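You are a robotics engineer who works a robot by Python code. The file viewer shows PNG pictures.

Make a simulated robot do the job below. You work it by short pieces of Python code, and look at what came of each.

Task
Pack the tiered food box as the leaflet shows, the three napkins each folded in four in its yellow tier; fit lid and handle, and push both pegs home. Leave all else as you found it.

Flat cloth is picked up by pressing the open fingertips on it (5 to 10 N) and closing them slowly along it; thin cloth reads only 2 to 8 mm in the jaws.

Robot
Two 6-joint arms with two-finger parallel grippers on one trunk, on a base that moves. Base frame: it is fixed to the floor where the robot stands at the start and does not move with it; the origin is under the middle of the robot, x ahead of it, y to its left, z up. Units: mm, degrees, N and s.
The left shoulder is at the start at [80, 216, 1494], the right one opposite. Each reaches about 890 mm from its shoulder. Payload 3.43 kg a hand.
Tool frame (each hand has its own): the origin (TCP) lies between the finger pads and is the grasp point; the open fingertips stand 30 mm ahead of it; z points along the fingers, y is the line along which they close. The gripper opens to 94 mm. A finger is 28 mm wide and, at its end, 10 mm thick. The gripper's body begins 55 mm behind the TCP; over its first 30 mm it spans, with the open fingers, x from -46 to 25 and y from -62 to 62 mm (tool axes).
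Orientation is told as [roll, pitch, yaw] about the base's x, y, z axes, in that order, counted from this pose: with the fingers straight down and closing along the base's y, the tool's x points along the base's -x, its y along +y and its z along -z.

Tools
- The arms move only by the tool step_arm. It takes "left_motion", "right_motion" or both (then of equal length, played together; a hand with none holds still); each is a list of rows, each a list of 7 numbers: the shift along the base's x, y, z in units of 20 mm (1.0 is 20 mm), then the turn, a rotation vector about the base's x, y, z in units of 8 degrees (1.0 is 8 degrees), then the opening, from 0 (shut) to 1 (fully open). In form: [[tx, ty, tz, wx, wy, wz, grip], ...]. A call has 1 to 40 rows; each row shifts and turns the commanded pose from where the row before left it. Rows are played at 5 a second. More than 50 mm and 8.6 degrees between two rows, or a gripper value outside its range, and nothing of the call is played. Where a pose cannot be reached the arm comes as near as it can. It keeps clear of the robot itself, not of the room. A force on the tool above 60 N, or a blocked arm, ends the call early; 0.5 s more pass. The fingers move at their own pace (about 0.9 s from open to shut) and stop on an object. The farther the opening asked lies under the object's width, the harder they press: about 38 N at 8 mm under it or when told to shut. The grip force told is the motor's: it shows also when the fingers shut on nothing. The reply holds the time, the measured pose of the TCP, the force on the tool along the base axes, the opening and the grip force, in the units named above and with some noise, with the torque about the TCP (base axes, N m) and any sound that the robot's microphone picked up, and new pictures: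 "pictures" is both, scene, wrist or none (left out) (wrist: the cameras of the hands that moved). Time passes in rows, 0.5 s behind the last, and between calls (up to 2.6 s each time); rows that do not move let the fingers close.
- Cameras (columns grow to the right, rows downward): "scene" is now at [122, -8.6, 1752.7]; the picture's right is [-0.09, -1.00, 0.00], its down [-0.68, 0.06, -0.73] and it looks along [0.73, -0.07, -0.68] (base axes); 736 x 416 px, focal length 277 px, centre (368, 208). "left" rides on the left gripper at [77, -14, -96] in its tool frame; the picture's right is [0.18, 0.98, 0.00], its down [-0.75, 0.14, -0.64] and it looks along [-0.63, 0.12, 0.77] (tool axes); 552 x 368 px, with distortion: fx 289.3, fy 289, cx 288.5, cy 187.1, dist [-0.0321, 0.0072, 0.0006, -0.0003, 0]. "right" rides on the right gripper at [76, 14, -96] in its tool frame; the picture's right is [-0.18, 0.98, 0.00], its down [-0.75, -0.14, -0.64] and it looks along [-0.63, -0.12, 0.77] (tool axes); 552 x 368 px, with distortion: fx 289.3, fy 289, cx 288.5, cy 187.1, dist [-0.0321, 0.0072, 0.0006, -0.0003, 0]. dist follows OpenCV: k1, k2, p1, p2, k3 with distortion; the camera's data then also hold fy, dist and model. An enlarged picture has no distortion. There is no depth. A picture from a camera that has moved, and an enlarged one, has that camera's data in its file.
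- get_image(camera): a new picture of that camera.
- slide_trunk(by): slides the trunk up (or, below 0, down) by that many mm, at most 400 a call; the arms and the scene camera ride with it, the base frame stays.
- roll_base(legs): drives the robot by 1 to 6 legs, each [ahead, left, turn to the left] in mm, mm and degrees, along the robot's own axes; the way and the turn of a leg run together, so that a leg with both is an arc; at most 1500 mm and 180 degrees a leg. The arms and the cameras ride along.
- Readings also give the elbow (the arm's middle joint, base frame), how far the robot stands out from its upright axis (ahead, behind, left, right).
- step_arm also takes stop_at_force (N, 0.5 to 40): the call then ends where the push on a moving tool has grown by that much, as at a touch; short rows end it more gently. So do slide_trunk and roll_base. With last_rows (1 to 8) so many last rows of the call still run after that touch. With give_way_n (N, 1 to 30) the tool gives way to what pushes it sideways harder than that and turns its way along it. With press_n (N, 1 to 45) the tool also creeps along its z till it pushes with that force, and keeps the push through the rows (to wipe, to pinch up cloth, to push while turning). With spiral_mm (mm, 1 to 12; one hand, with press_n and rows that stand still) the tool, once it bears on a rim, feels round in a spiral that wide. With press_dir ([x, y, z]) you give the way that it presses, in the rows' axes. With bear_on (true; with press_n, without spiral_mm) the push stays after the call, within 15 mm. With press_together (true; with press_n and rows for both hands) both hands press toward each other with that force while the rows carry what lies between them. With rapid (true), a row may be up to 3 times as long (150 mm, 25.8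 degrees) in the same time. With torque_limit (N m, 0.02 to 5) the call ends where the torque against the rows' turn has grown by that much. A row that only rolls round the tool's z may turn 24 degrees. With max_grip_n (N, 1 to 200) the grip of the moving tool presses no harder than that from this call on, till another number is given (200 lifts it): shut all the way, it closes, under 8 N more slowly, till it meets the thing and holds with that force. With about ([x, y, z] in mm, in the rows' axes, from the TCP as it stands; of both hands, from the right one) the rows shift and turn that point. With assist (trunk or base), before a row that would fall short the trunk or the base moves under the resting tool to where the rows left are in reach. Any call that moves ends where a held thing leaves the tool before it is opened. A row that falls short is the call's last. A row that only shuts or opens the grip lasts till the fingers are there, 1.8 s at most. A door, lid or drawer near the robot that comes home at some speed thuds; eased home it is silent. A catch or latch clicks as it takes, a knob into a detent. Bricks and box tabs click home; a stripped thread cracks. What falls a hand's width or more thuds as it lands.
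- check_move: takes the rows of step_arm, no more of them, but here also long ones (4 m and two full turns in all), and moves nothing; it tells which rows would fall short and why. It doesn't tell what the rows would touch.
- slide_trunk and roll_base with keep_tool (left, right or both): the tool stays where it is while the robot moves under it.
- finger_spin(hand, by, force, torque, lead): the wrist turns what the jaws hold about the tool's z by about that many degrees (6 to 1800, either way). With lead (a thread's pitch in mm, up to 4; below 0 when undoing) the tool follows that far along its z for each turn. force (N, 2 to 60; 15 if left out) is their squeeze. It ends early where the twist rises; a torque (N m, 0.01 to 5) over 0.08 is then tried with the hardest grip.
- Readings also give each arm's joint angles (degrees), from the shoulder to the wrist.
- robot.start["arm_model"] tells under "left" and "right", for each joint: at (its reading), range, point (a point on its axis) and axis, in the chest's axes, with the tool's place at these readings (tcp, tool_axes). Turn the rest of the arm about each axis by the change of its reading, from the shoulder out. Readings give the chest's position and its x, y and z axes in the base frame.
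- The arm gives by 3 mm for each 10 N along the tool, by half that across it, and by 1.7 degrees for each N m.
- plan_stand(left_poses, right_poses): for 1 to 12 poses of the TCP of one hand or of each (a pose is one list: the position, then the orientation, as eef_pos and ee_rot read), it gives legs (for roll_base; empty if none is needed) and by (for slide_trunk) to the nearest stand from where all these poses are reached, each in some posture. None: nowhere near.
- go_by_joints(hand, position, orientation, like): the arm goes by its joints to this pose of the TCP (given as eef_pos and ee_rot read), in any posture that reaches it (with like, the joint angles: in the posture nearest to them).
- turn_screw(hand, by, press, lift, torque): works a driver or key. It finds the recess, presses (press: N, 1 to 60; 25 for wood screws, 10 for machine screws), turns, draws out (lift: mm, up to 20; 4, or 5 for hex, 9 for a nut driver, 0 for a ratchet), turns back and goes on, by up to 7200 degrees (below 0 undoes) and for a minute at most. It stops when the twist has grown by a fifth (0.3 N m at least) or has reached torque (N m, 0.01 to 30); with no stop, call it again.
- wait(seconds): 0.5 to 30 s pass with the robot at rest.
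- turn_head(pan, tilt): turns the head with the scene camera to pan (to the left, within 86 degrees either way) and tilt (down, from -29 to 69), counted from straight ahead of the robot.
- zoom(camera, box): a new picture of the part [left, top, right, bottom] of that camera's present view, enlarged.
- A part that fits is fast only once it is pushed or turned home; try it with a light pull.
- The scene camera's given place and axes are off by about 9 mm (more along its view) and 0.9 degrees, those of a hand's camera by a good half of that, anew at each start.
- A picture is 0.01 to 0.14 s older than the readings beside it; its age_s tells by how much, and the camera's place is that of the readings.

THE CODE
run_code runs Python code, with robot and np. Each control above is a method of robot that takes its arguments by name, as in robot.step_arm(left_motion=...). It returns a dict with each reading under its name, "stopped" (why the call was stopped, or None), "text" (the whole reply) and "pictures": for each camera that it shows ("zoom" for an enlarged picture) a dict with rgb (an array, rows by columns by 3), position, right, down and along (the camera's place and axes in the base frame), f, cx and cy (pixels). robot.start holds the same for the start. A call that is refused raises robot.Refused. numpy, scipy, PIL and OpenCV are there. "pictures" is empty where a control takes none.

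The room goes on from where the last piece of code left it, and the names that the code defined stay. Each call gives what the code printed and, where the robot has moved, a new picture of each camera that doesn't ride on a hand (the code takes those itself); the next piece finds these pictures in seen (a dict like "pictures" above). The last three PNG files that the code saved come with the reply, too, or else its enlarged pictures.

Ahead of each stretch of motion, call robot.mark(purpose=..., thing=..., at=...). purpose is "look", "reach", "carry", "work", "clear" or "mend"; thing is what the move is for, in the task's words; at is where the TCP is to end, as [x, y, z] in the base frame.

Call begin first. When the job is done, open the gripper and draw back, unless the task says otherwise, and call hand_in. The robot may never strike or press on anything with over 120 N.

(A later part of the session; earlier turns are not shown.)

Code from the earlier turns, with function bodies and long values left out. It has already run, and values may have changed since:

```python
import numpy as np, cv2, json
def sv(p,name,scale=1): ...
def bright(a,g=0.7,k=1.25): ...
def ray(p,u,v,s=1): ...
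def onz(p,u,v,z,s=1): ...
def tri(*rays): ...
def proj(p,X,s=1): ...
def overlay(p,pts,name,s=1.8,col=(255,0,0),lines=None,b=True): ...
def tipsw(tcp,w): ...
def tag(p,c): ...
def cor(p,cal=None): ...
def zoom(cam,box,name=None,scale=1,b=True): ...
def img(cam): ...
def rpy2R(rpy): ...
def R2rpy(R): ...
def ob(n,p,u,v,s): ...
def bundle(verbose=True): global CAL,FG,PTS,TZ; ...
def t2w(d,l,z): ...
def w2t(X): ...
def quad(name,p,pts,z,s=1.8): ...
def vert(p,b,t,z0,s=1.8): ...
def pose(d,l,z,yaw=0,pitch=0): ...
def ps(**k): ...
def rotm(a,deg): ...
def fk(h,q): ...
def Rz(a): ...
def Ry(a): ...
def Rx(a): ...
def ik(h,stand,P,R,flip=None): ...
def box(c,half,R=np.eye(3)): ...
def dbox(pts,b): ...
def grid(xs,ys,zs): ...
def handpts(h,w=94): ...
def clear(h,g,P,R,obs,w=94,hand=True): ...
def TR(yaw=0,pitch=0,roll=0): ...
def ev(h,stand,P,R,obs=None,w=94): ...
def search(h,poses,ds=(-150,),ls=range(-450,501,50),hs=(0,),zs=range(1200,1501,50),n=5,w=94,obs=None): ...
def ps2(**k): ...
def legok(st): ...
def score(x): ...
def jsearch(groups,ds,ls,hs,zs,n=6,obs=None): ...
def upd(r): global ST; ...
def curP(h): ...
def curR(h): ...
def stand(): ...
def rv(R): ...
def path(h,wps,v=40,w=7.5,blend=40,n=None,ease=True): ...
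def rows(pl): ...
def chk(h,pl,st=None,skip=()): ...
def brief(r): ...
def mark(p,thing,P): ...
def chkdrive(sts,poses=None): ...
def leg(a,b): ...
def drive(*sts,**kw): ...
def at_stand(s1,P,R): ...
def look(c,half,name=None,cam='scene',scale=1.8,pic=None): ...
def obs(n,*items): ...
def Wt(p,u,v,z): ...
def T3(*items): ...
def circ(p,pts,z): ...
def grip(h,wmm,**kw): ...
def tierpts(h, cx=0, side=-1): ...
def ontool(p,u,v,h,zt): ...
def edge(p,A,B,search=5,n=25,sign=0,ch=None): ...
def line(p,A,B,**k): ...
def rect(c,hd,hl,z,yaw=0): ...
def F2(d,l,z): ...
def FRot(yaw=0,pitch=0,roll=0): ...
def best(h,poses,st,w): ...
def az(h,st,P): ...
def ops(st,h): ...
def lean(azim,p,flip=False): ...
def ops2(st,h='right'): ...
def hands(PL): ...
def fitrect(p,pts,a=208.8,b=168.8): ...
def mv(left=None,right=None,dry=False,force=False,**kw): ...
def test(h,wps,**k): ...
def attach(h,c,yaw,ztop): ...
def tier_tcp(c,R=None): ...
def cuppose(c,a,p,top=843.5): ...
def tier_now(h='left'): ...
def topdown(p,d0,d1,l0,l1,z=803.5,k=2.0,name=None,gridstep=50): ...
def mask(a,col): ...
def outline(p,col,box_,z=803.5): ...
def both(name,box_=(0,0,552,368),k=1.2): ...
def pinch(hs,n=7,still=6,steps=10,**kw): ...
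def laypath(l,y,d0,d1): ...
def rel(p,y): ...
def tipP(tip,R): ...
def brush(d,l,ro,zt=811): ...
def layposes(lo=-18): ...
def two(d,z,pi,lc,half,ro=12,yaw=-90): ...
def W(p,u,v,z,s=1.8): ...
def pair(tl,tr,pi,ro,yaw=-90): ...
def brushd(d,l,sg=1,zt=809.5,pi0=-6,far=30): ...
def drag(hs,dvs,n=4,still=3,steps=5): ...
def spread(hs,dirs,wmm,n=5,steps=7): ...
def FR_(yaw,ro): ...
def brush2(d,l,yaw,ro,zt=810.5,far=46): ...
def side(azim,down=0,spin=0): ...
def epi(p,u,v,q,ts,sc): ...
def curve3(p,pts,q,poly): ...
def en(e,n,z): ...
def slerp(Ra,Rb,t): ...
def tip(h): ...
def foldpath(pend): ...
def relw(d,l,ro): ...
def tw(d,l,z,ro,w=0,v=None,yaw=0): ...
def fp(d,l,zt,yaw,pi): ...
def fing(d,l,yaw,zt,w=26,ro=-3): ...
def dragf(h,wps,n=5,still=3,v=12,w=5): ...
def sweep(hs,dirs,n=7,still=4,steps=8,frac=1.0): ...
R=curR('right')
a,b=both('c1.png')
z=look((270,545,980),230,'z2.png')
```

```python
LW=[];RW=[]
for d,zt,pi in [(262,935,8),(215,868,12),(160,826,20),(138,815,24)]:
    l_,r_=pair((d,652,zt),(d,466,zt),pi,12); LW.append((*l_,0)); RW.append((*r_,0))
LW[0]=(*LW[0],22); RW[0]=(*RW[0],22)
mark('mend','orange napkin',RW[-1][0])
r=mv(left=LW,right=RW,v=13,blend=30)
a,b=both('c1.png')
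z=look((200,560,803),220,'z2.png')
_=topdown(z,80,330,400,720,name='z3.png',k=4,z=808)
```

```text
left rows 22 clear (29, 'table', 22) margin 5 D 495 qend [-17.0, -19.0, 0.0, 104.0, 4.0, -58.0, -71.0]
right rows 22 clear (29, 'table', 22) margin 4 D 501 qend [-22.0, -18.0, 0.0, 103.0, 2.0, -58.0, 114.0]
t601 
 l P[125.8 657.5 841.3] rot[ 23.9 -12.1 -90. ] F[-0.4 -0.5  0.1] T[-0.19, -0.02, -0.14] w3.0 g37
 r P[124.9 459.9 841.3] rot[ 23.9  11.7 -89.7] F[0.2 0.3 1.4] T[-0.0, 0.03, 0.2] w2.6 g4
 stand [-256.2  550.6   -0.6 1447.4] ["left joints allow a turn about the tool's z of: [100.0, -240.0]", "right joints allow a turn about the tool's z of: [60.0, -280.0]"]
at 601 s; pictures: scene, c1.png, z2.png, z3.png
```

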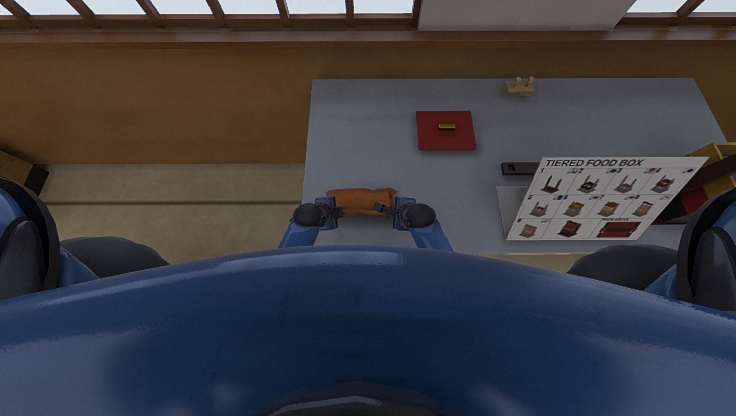

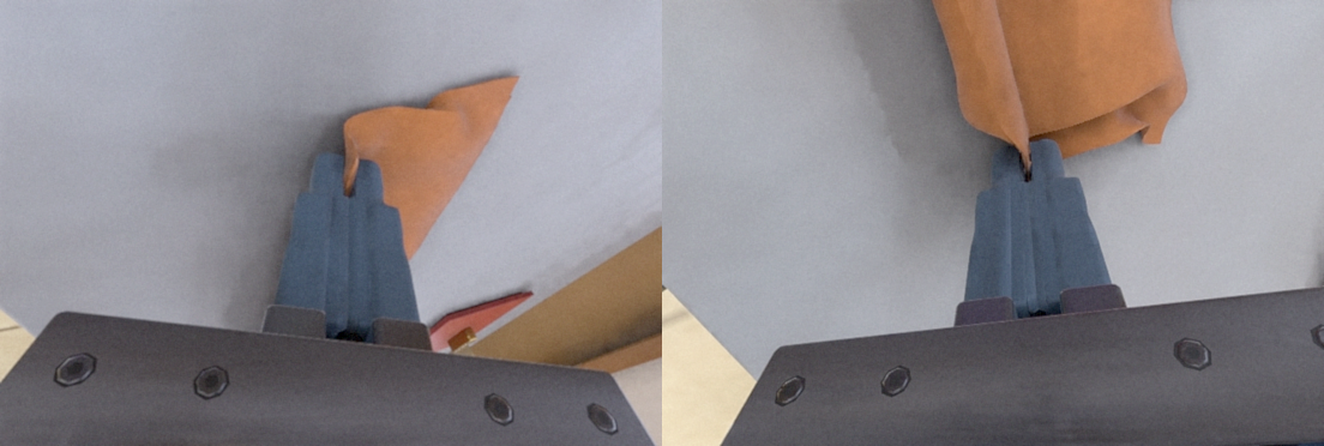

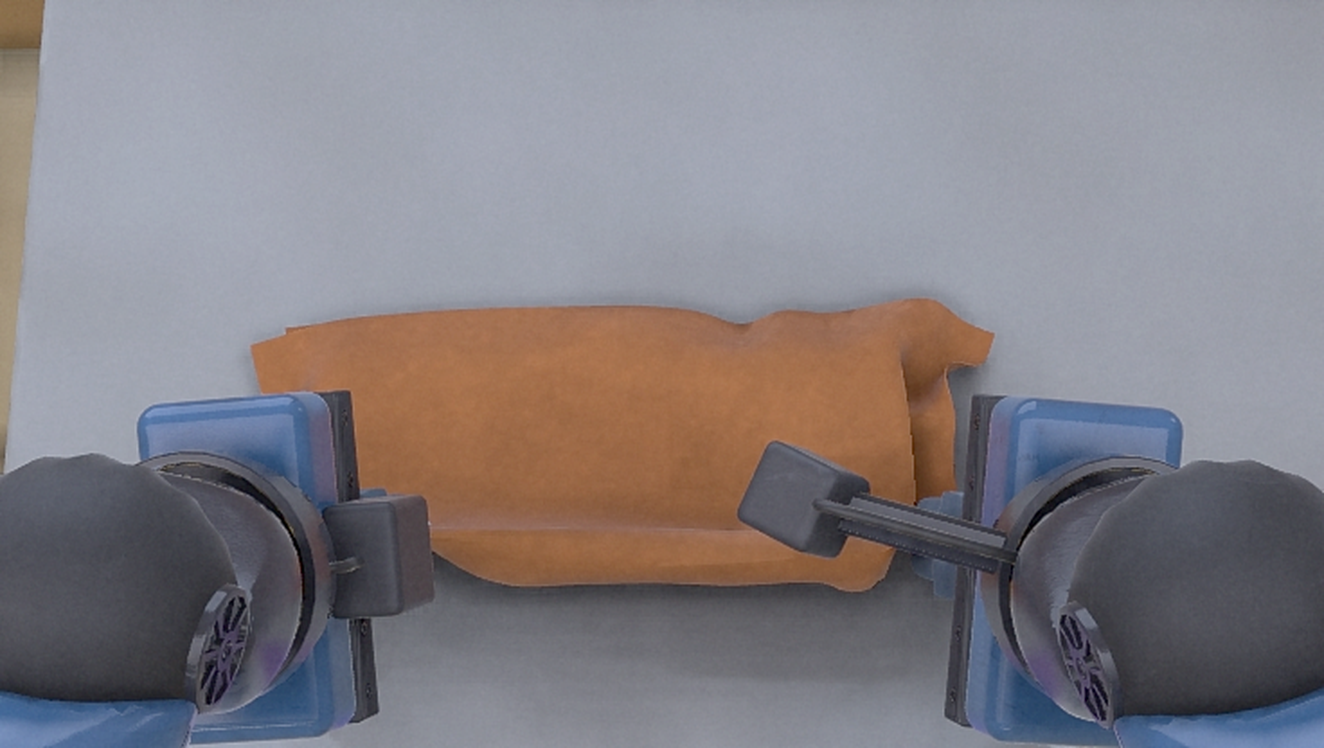

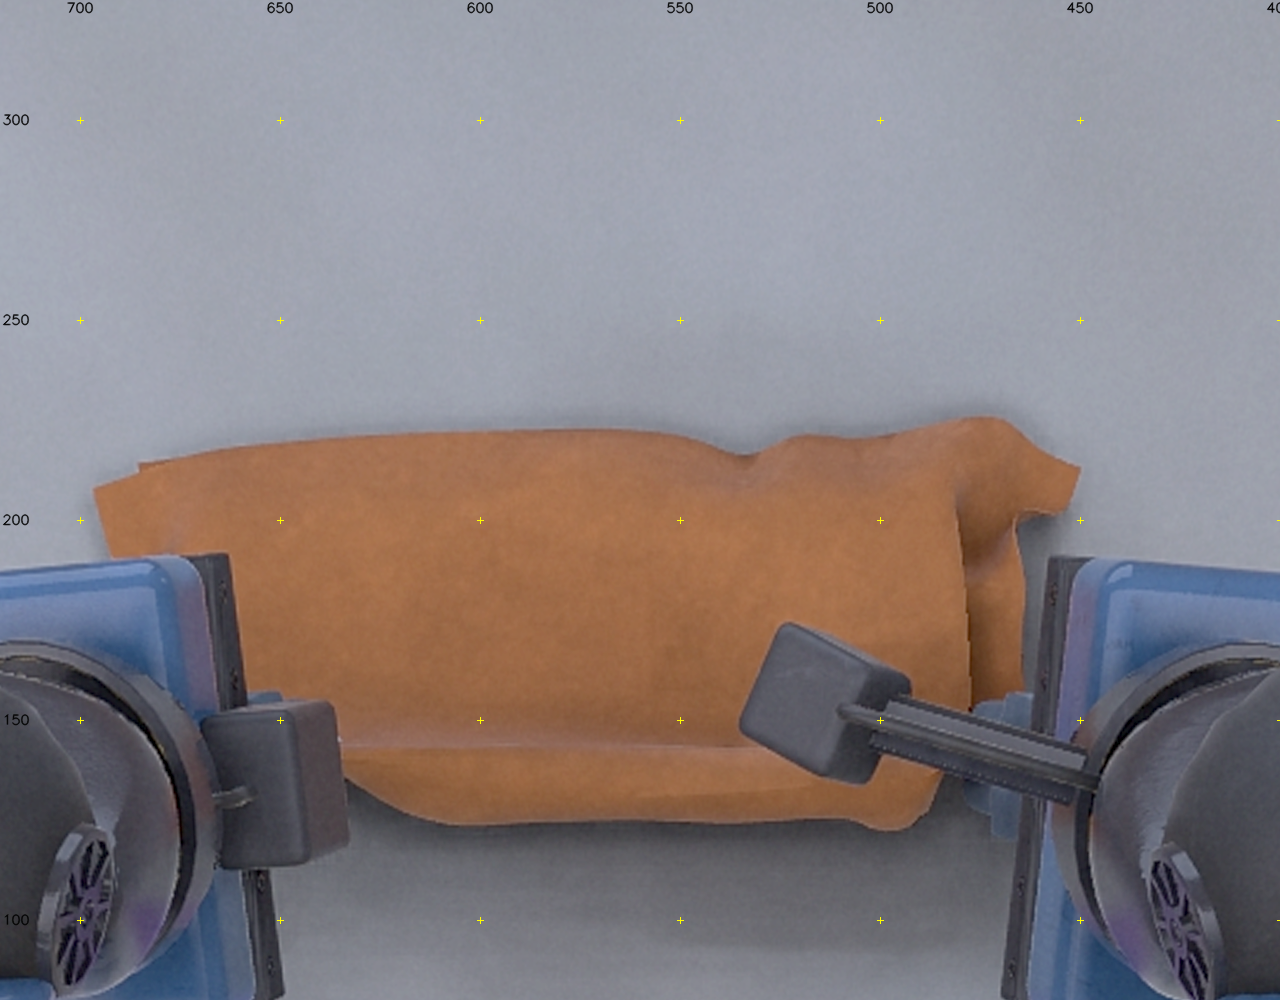

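```python
R=curR('right')
r=mv(right=[(curP('right')+np.array([-3,-22,0]),R,0)],v=4,quiet=True)
b=zoom('right',[0,0,552,368],'z1.png',2.4)
z=look((180,560,803),180,'z2.png')
```

```text
t603 
 l P[126.3 656.9 841.3] rot[ 23.9 -12.2 -90. ] F[ 0.5 -2.9 -0.2] T[-0.18, 0.06, -0.15] w3.0 g38
 r P[122.1 438.4 841.4] rot[ 23.9  11.9 -89.7] F[-1.4  3.5 -0.3] T[0.04, -0.15, 0.1] w2.6 g3
 stand [-255.8  550.5   -0.6 1447.4] ["right joints allow a turn about the tool's z of: [60.0, -280.0]"]
at 603 s; pictures: scene, z1.png, z2.png
```

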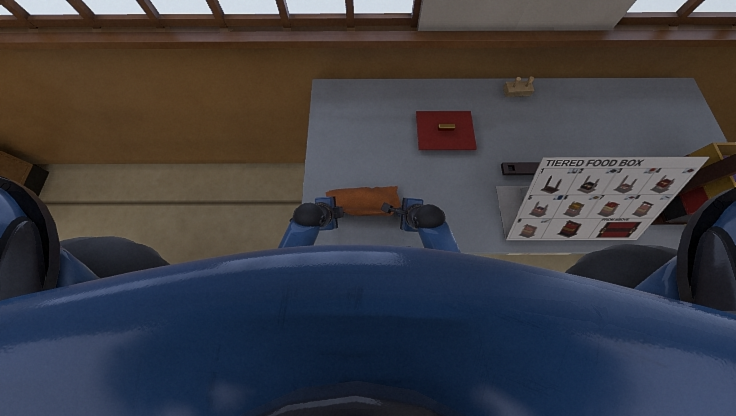

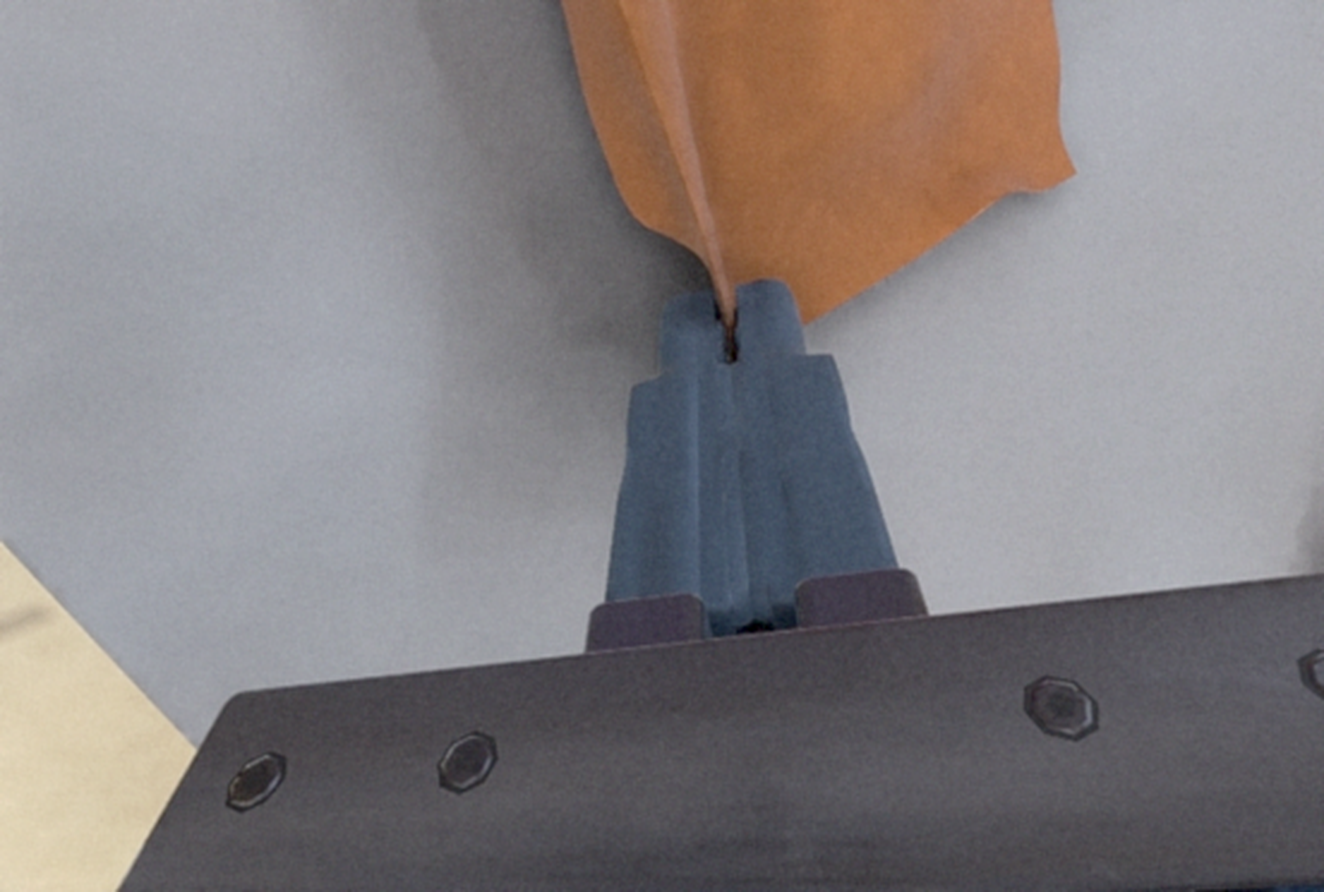

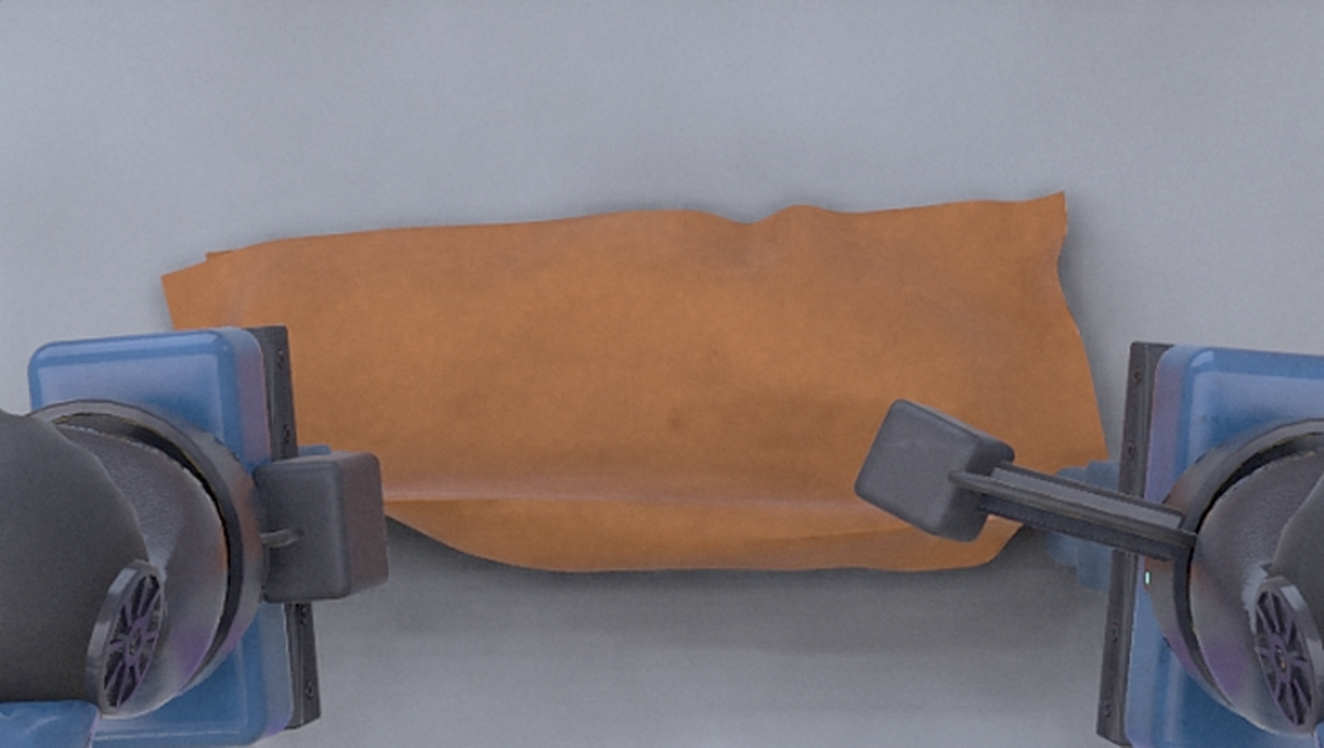

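```python
def relw2(h,ro,out):
    T=tip(h); o=[]
    for dd,dl,zt,pi,f,w,v in [(-2,0,814,23,.95,8,1.5),(-10,0,813,19,.7,19,4),(-26,0,813,14,.4,21,7),(-30,out*.3,850,12,.2,30,14),(10,out,890,10,0,45,20)]:
        R=TR(-90 if zt<880 else -70,pi,ro*f); o.append((tipP((T[0]+dd,T[1]+dl,zt),R),R,w,v))
    return o
LW=relw2('left',-12,70); RW=relw2('right',12,-90)
mark('clear','orange napkin',LW[-1][0])
r=mv(left=LW,right=RW,blend=8,quiet=True,max_grip_n=200)
z=look((180,560,803),190,'z2.png')
_=topdown(z,70,290,400,720,name='z3.png',k=4,z=808)
a,b=both('c1.png')
```

```text
t606 
 l P[143.3 722.9 919.6] rot[  9.6  -3.2 -70.4] F[ 0.8  1.5 -0.1] T[-0.15, 0.12, -0.22] w43.7 g0
 r P[140.  353.3 919.7] rot[  9.3  -3.5 -70.3] F[-0.6  1.  -1.7] T[-0.37, -0.09, -0.07] w44.0 g0
 stand [-255.4  550.4   -0.6 1447.4] ["left joints allow a turn about the tool's z of: [110.0, -230.0]", "right joints allow a turn about the tool's z of: [90.0, -240.0]"]
at 606 s; pictures: scene, z2.png, z3.png, c1.png
```

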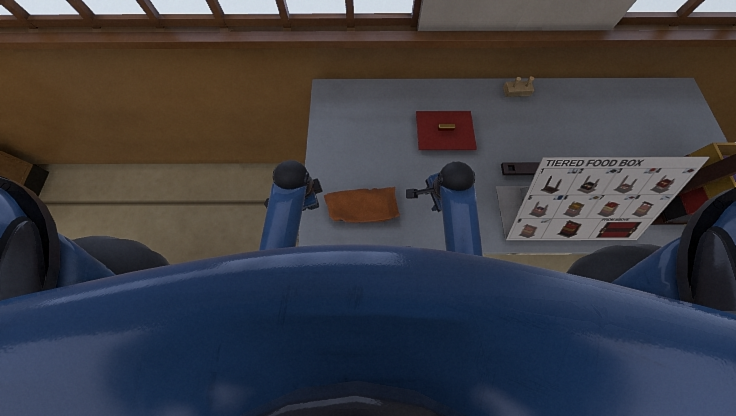

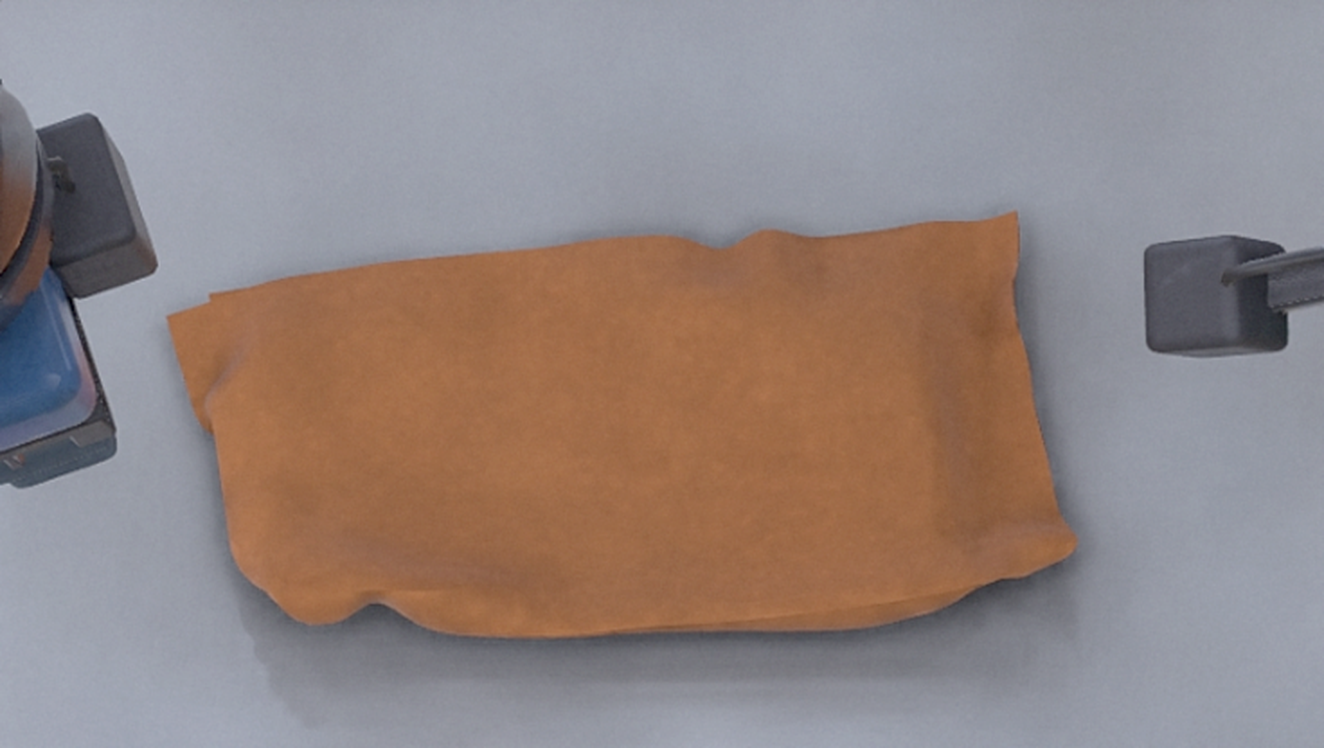

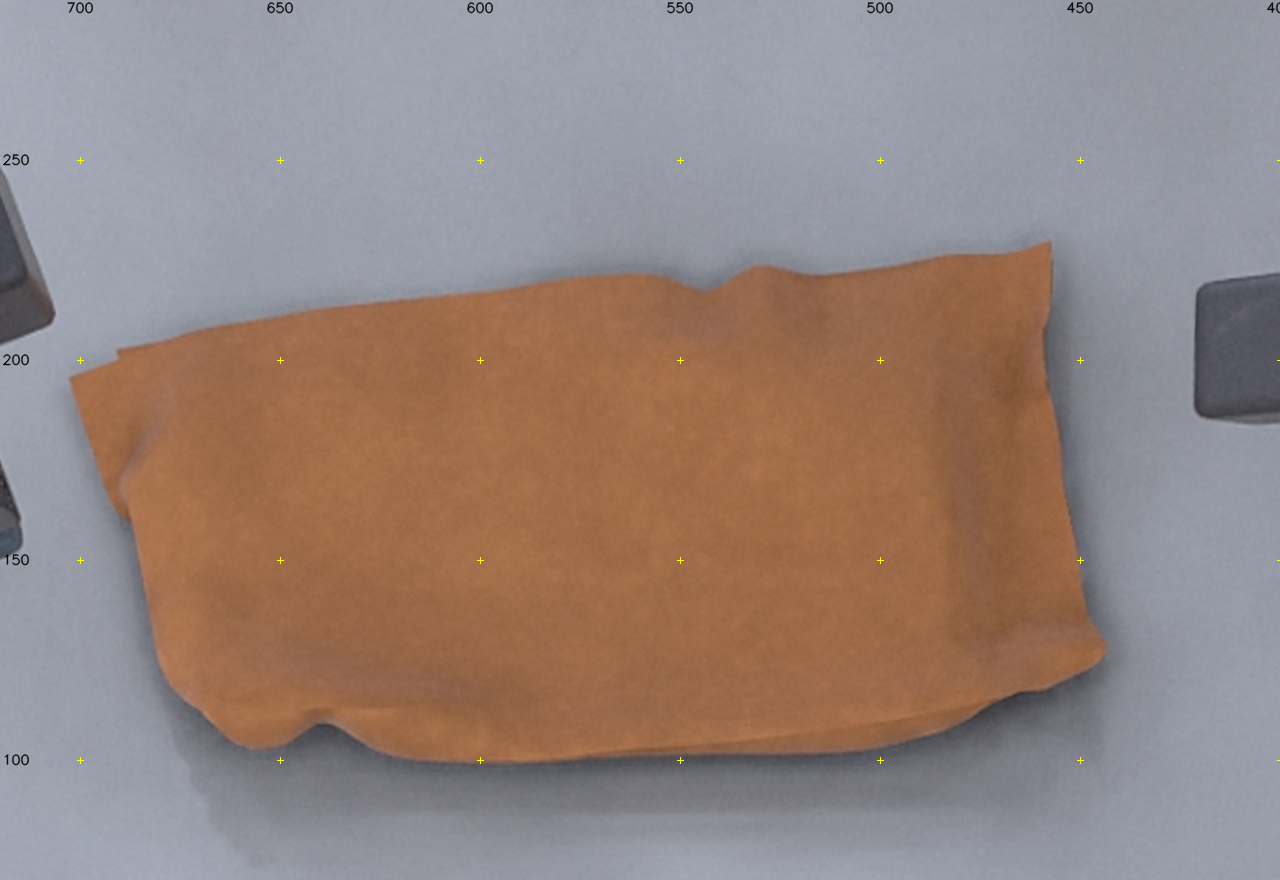

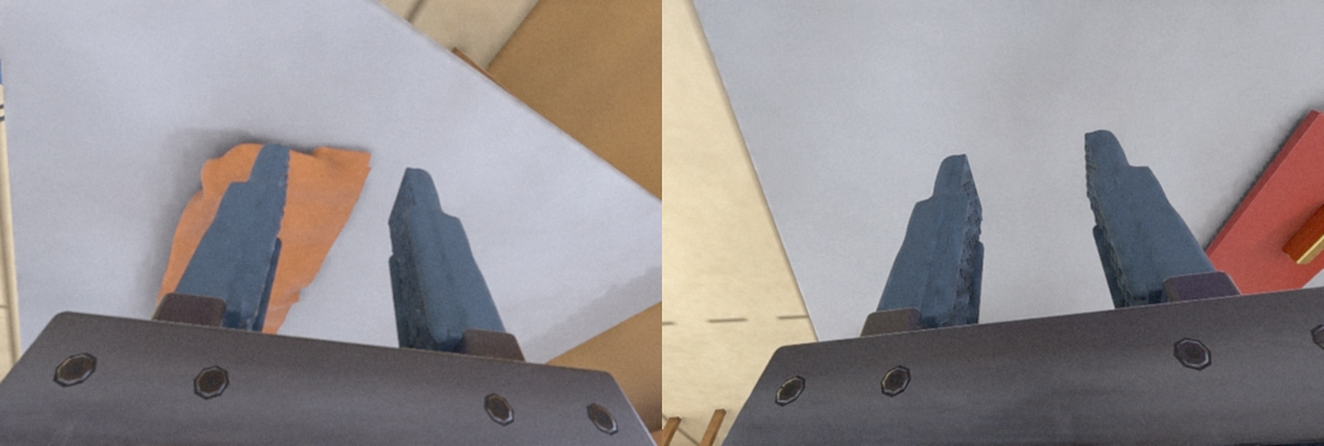

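```python
Rl=FR_(-76,-1.4); Rr=FR_(-84,-1.4)
LW=[((189,680,875),Rl,48),((190,676.5,833.5),Rl,48,9)]
RW=[((208,462,880),Rr,48),((212,471,833.5),Rr,48,9)]
PL=mv(left=LW,right=RW,dry=True,v=22); print(hands(PL))
mark('mend','orange napkin',RW[-1][0])
r=mv(left=LW,right=RW,v=22,quiet=True)
a,b=both('c1.png')
```

```text
left rows 13 clear (30, 'table', 13) margin 19 D 557 qend [-13.0, 4.0, 0.0, 84.0, 1.0, -89.0, -63.0]
right rows 13 clear (30, 'table', 13) margin 18 D 585 qend [-20.0, 11.0, 0.0, 75.0, 0.0, -87.0, 103.0]
every row is in reach
(58, 13)
t609 
 l P[189.9 675.9 833.3] rot[ -1.5   0.3 -75.9] F[-0.7  1.   0.3] T[-0.25, 0.01, -0.03] w46.6 g0
 r P[212.1 471.  834.1] rot[ -1.3  -0.1 -84.1] F[ 0.8 -0.5  0.9] T[-0.06, -0.04, 0.18] w47.0 g0
 stand [-255.7  550.5   -0.6 1447.4] ["left joints allow a turn about the tool's z of: [110.0, -230.0]", "right joints allow a turn about the tool's z of: [60.0, -270.0]"]
at 609 s; pictures: scene, c1.png
```

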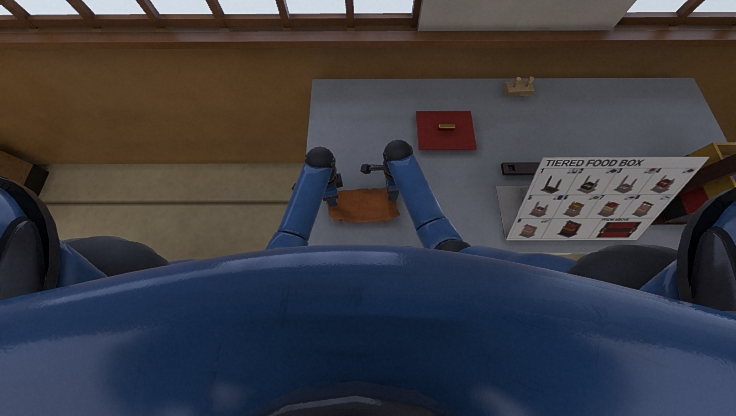

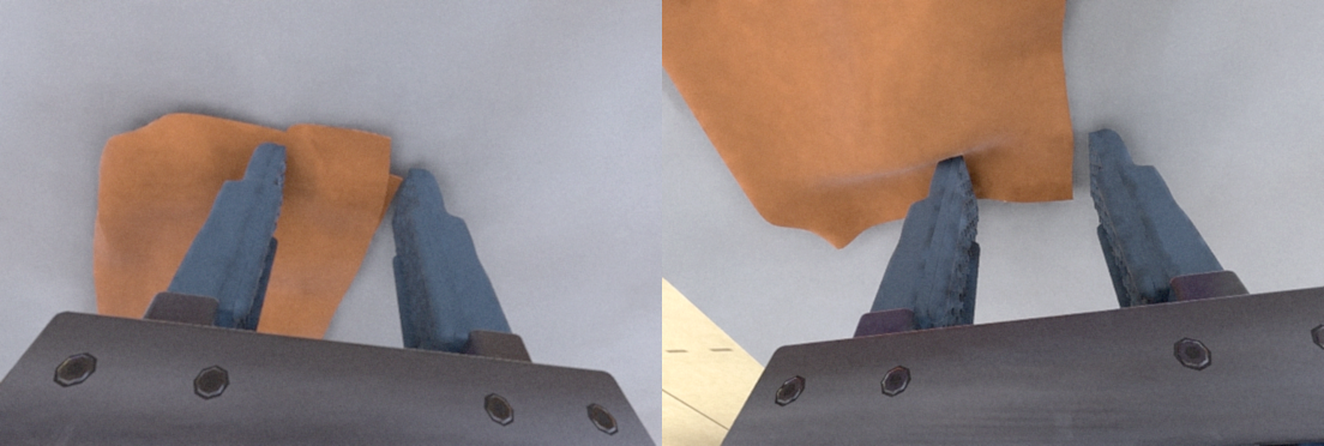

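```python
r=sweep(['left','right'],[(-0.97,-0.24),(-0.995,-0.105)])
a,b=both('c1.png')
print(tip('left'),tip('right'),np.linalg.norm(tip('left')-tip('right')))
```

```text
t613 
 l P[168.2 670.2 831.9] rot[ -1.    0.2 -76. ] F[1.3 0.8 5.9] T[0.01, 0.08, -0.19] w4.1 g8
 r P[190.8 469.2 830.9] rot[ -1.   -0.2 -83.9] F[2.7 0.1 5.8] T[-0.03, 0.17, 0.02] w3.7 g4
 stand [-257.1  550.6   -0.6 1447.4] ["left joints allow a turn about the tool's z of: [110.0, -230.0]", "right joints allow a turn about the tool's z of: [60.0, -270.0]"]
[167.7 670.2 801.9] [190.3 469.  800.9] 202.43224808771382
at 613 s; pictures: scene, c1.png
```

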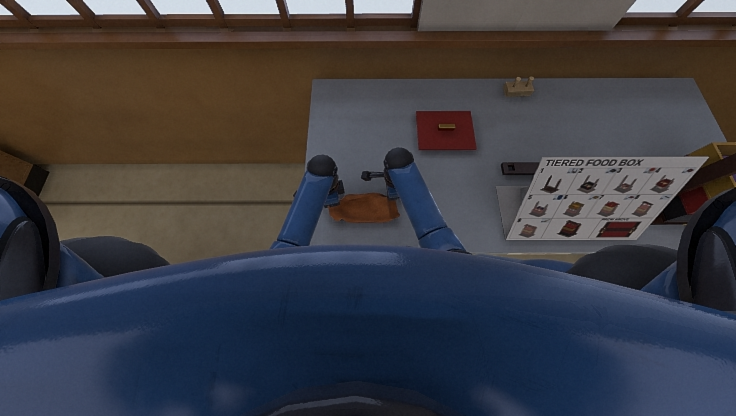

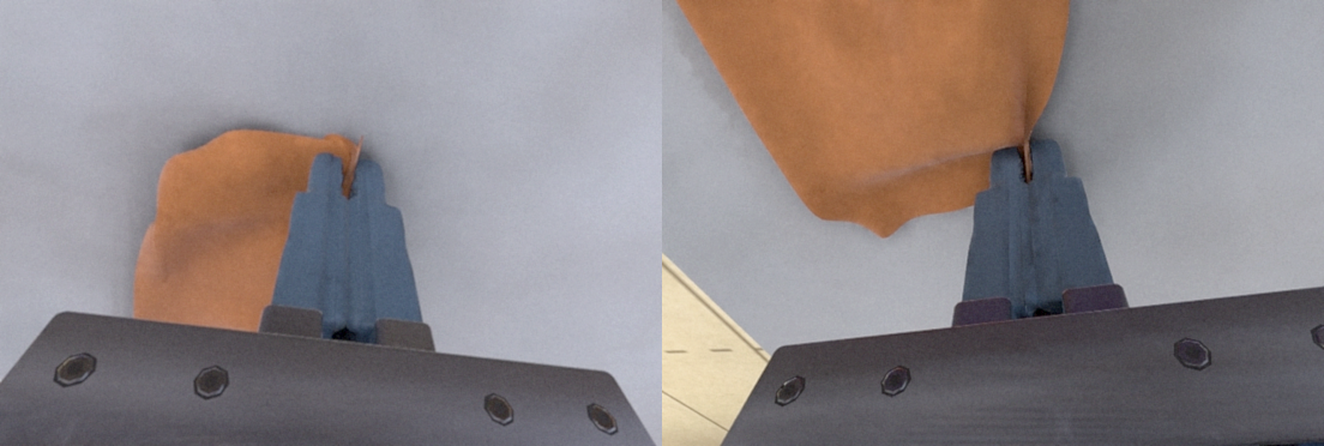

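```python
l_,r_=pair((250,683,940),(250,478,940),4,5)
LW=[(curP('left')+[0,0,10],None,0,3),(*l_,0)]
RW=[(curP('right')+[0,0,10],None,0,3),(*r_,0)]
r=mv(left=LW,right=RW,v=16,quiet=True)
a,b=both('c1.png')
z=look((250,580,900),200,'z2.png')
```

```text
t616 
 l P[247.4 685.7 966.6] rot[  3.6  -5.  -89.8] F[-1.1 -0.1 -1.3] T[-0.31, -0.12, -0.07] w3.7 g6
 r P[246.9 474.8 966.6] rot[  3.7   4.7 -90.2] F[ 0.3  0.  -1.6] T[-0.15, 0.03, -0.12] w2.2 g38
 stand [-255.8  550.5   -0.6 1447.4] ["left joints allow a turn about the tool's z of: [90.0, -250.0]", "right joints allow a turn about the tool's z of: [60.0, -280.0]"]
at 617 s; pictures: scene, c1.png, z2.png
```

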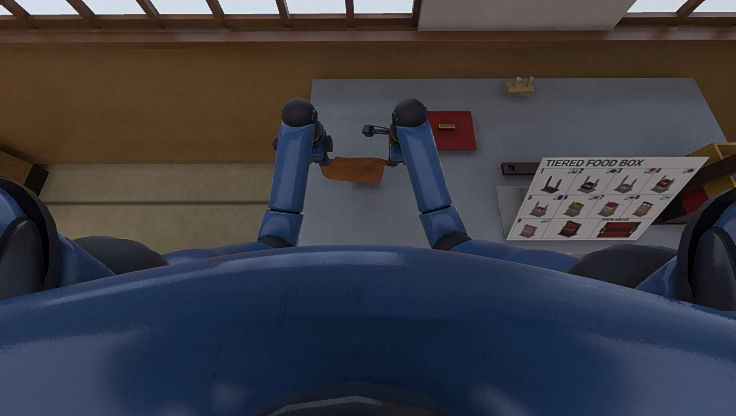

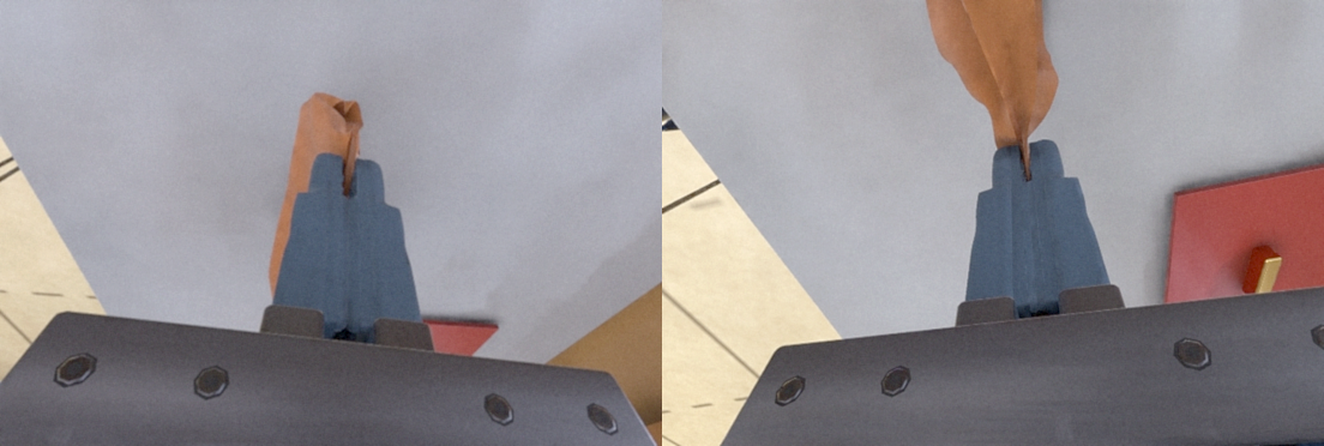

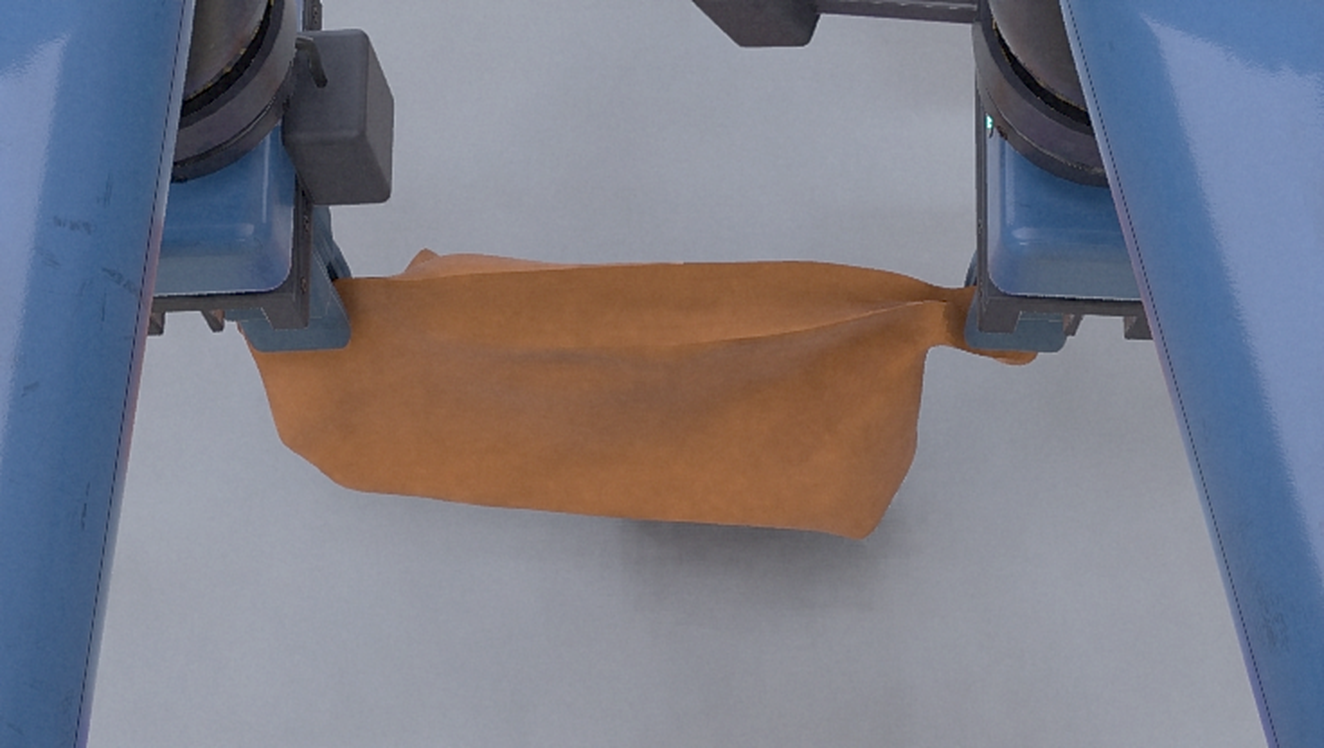

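```python
a2=zoom('left',[200,50,380,170],'z1.png',2.4)
b2=zoom('right',[170,0,410,160],'z2.png',2.4)
z3=look((250,510,900),90,'z3.png')
```

```text
at 617 s; pictures: z1.png, z2.png, z3.png
```

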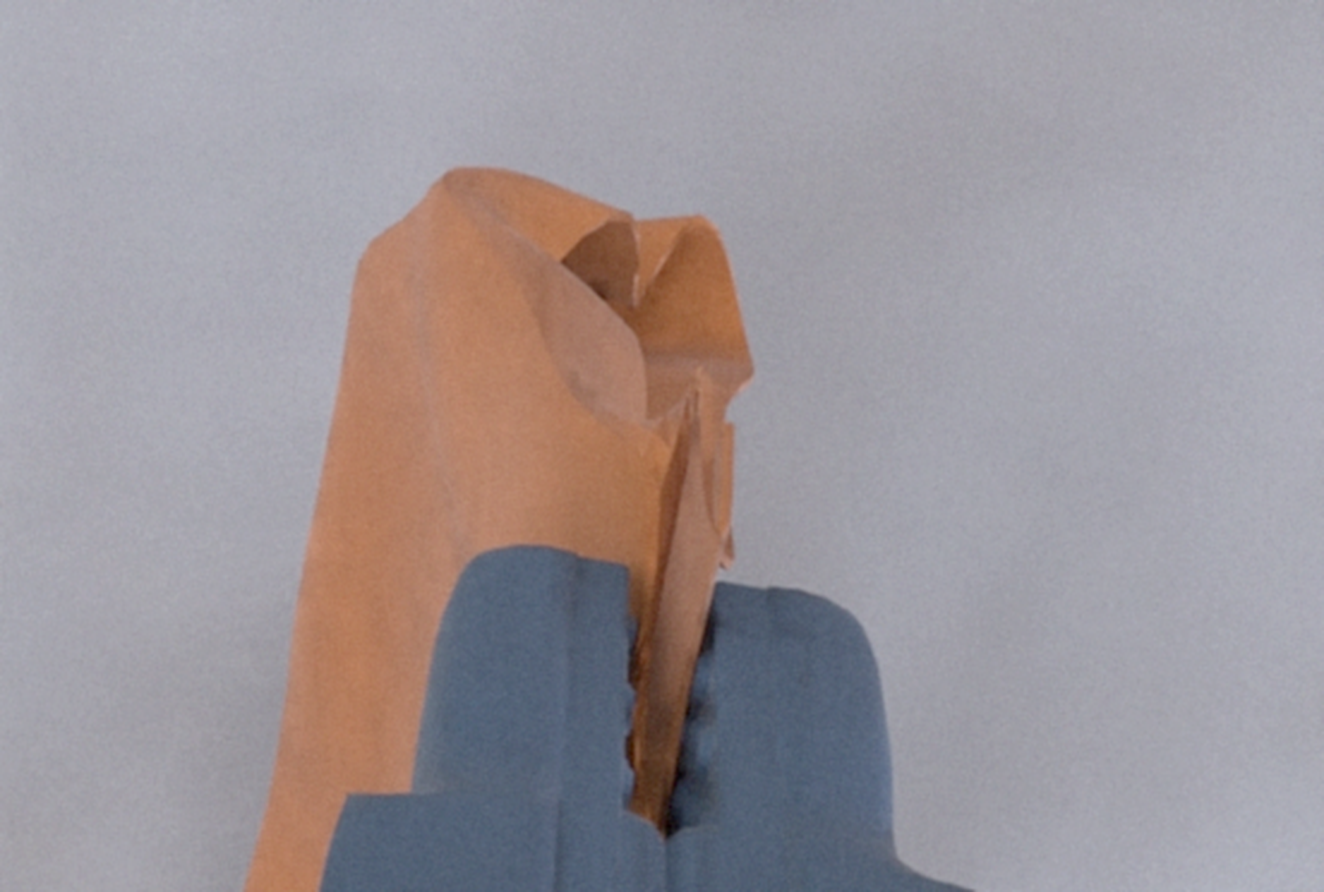

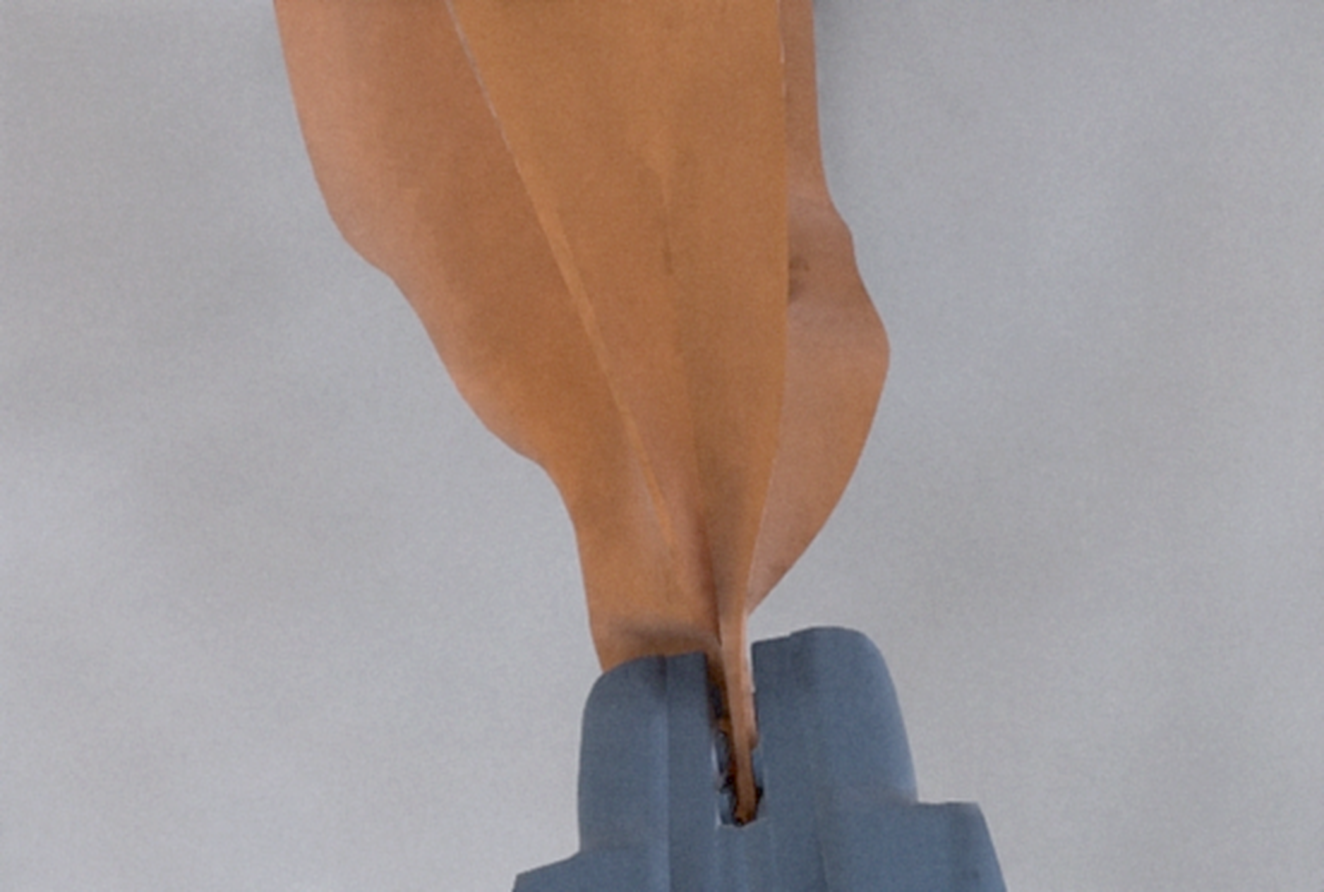

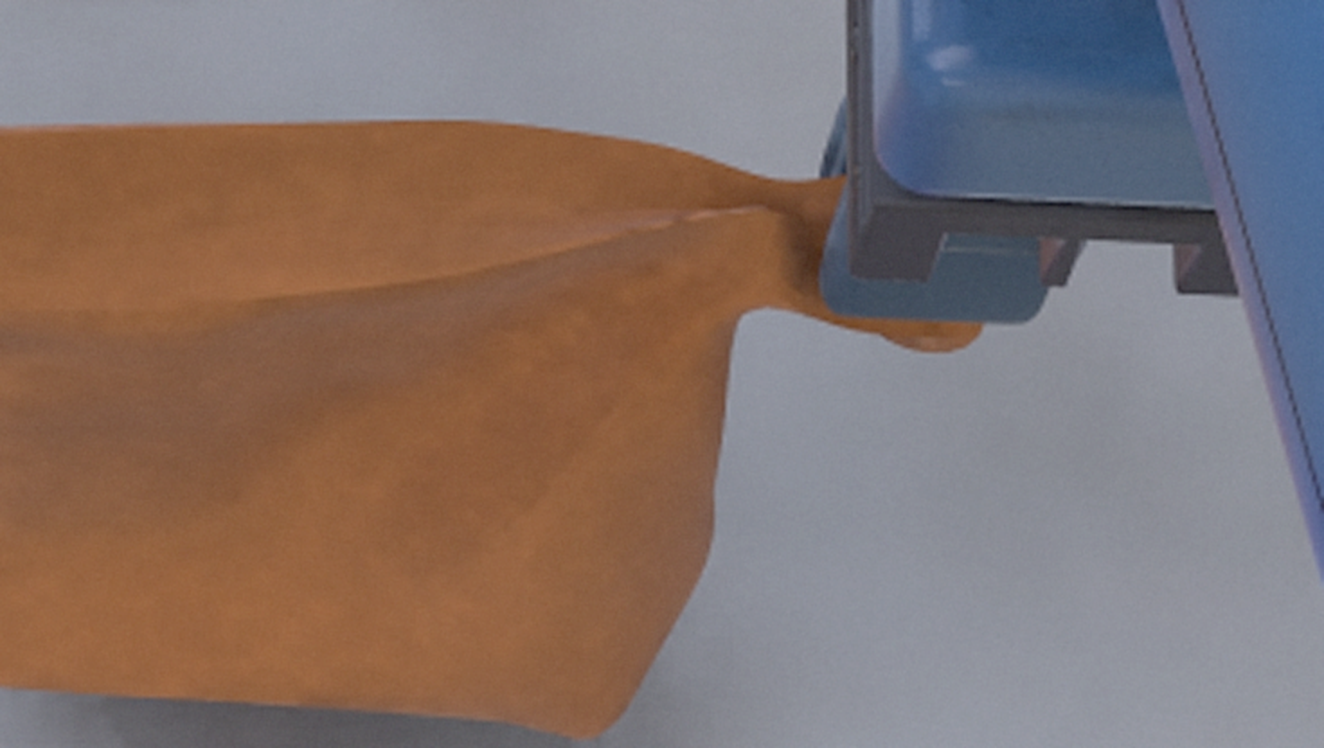

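```python
LW=[];RW=[]
for d,zt,pi in [(246,903,6),(205,853,12),(165,824,20),(148,815,24)]:
    l_,r_=pair((d,683,zt),(d,477,zt),pi,5); LW.append((*l_,0)); RW.append((*r_,0))
r=mv(left=LW,right=RW,v=12,blend=30,quiet=True)
a,b=both('c1.png')
z=look((200,580,803),200,'z2.png')
_=topdown(z,80,330,420,740,name='z3.png',k=4,z=808)
```

```text
t621 
 l P[136.1 685.8 842.6] rot[ 23.9  -5.  -90.1] F[-0.2  0.2 -0.3] T[-0.3, 0.1, -0.32] w3.7 g6
 r P[136.  474.9 842.6] rot[ 24.3   5.3 -89.7] F[ 1.2  0.7 -1.6] T[-0.1, 0.2, 0.14] w2.2 g38
 stand [-255.9  550.5   -0.6 1447.4] ["left joints allow a turn about the tool's z of: [100.0, -240.0]", "right joints allow a turn about the tool's z of: [50.0, -290.0]"]
at 621 s; pictures: scene, c1.png, z2.png, z3.png
```

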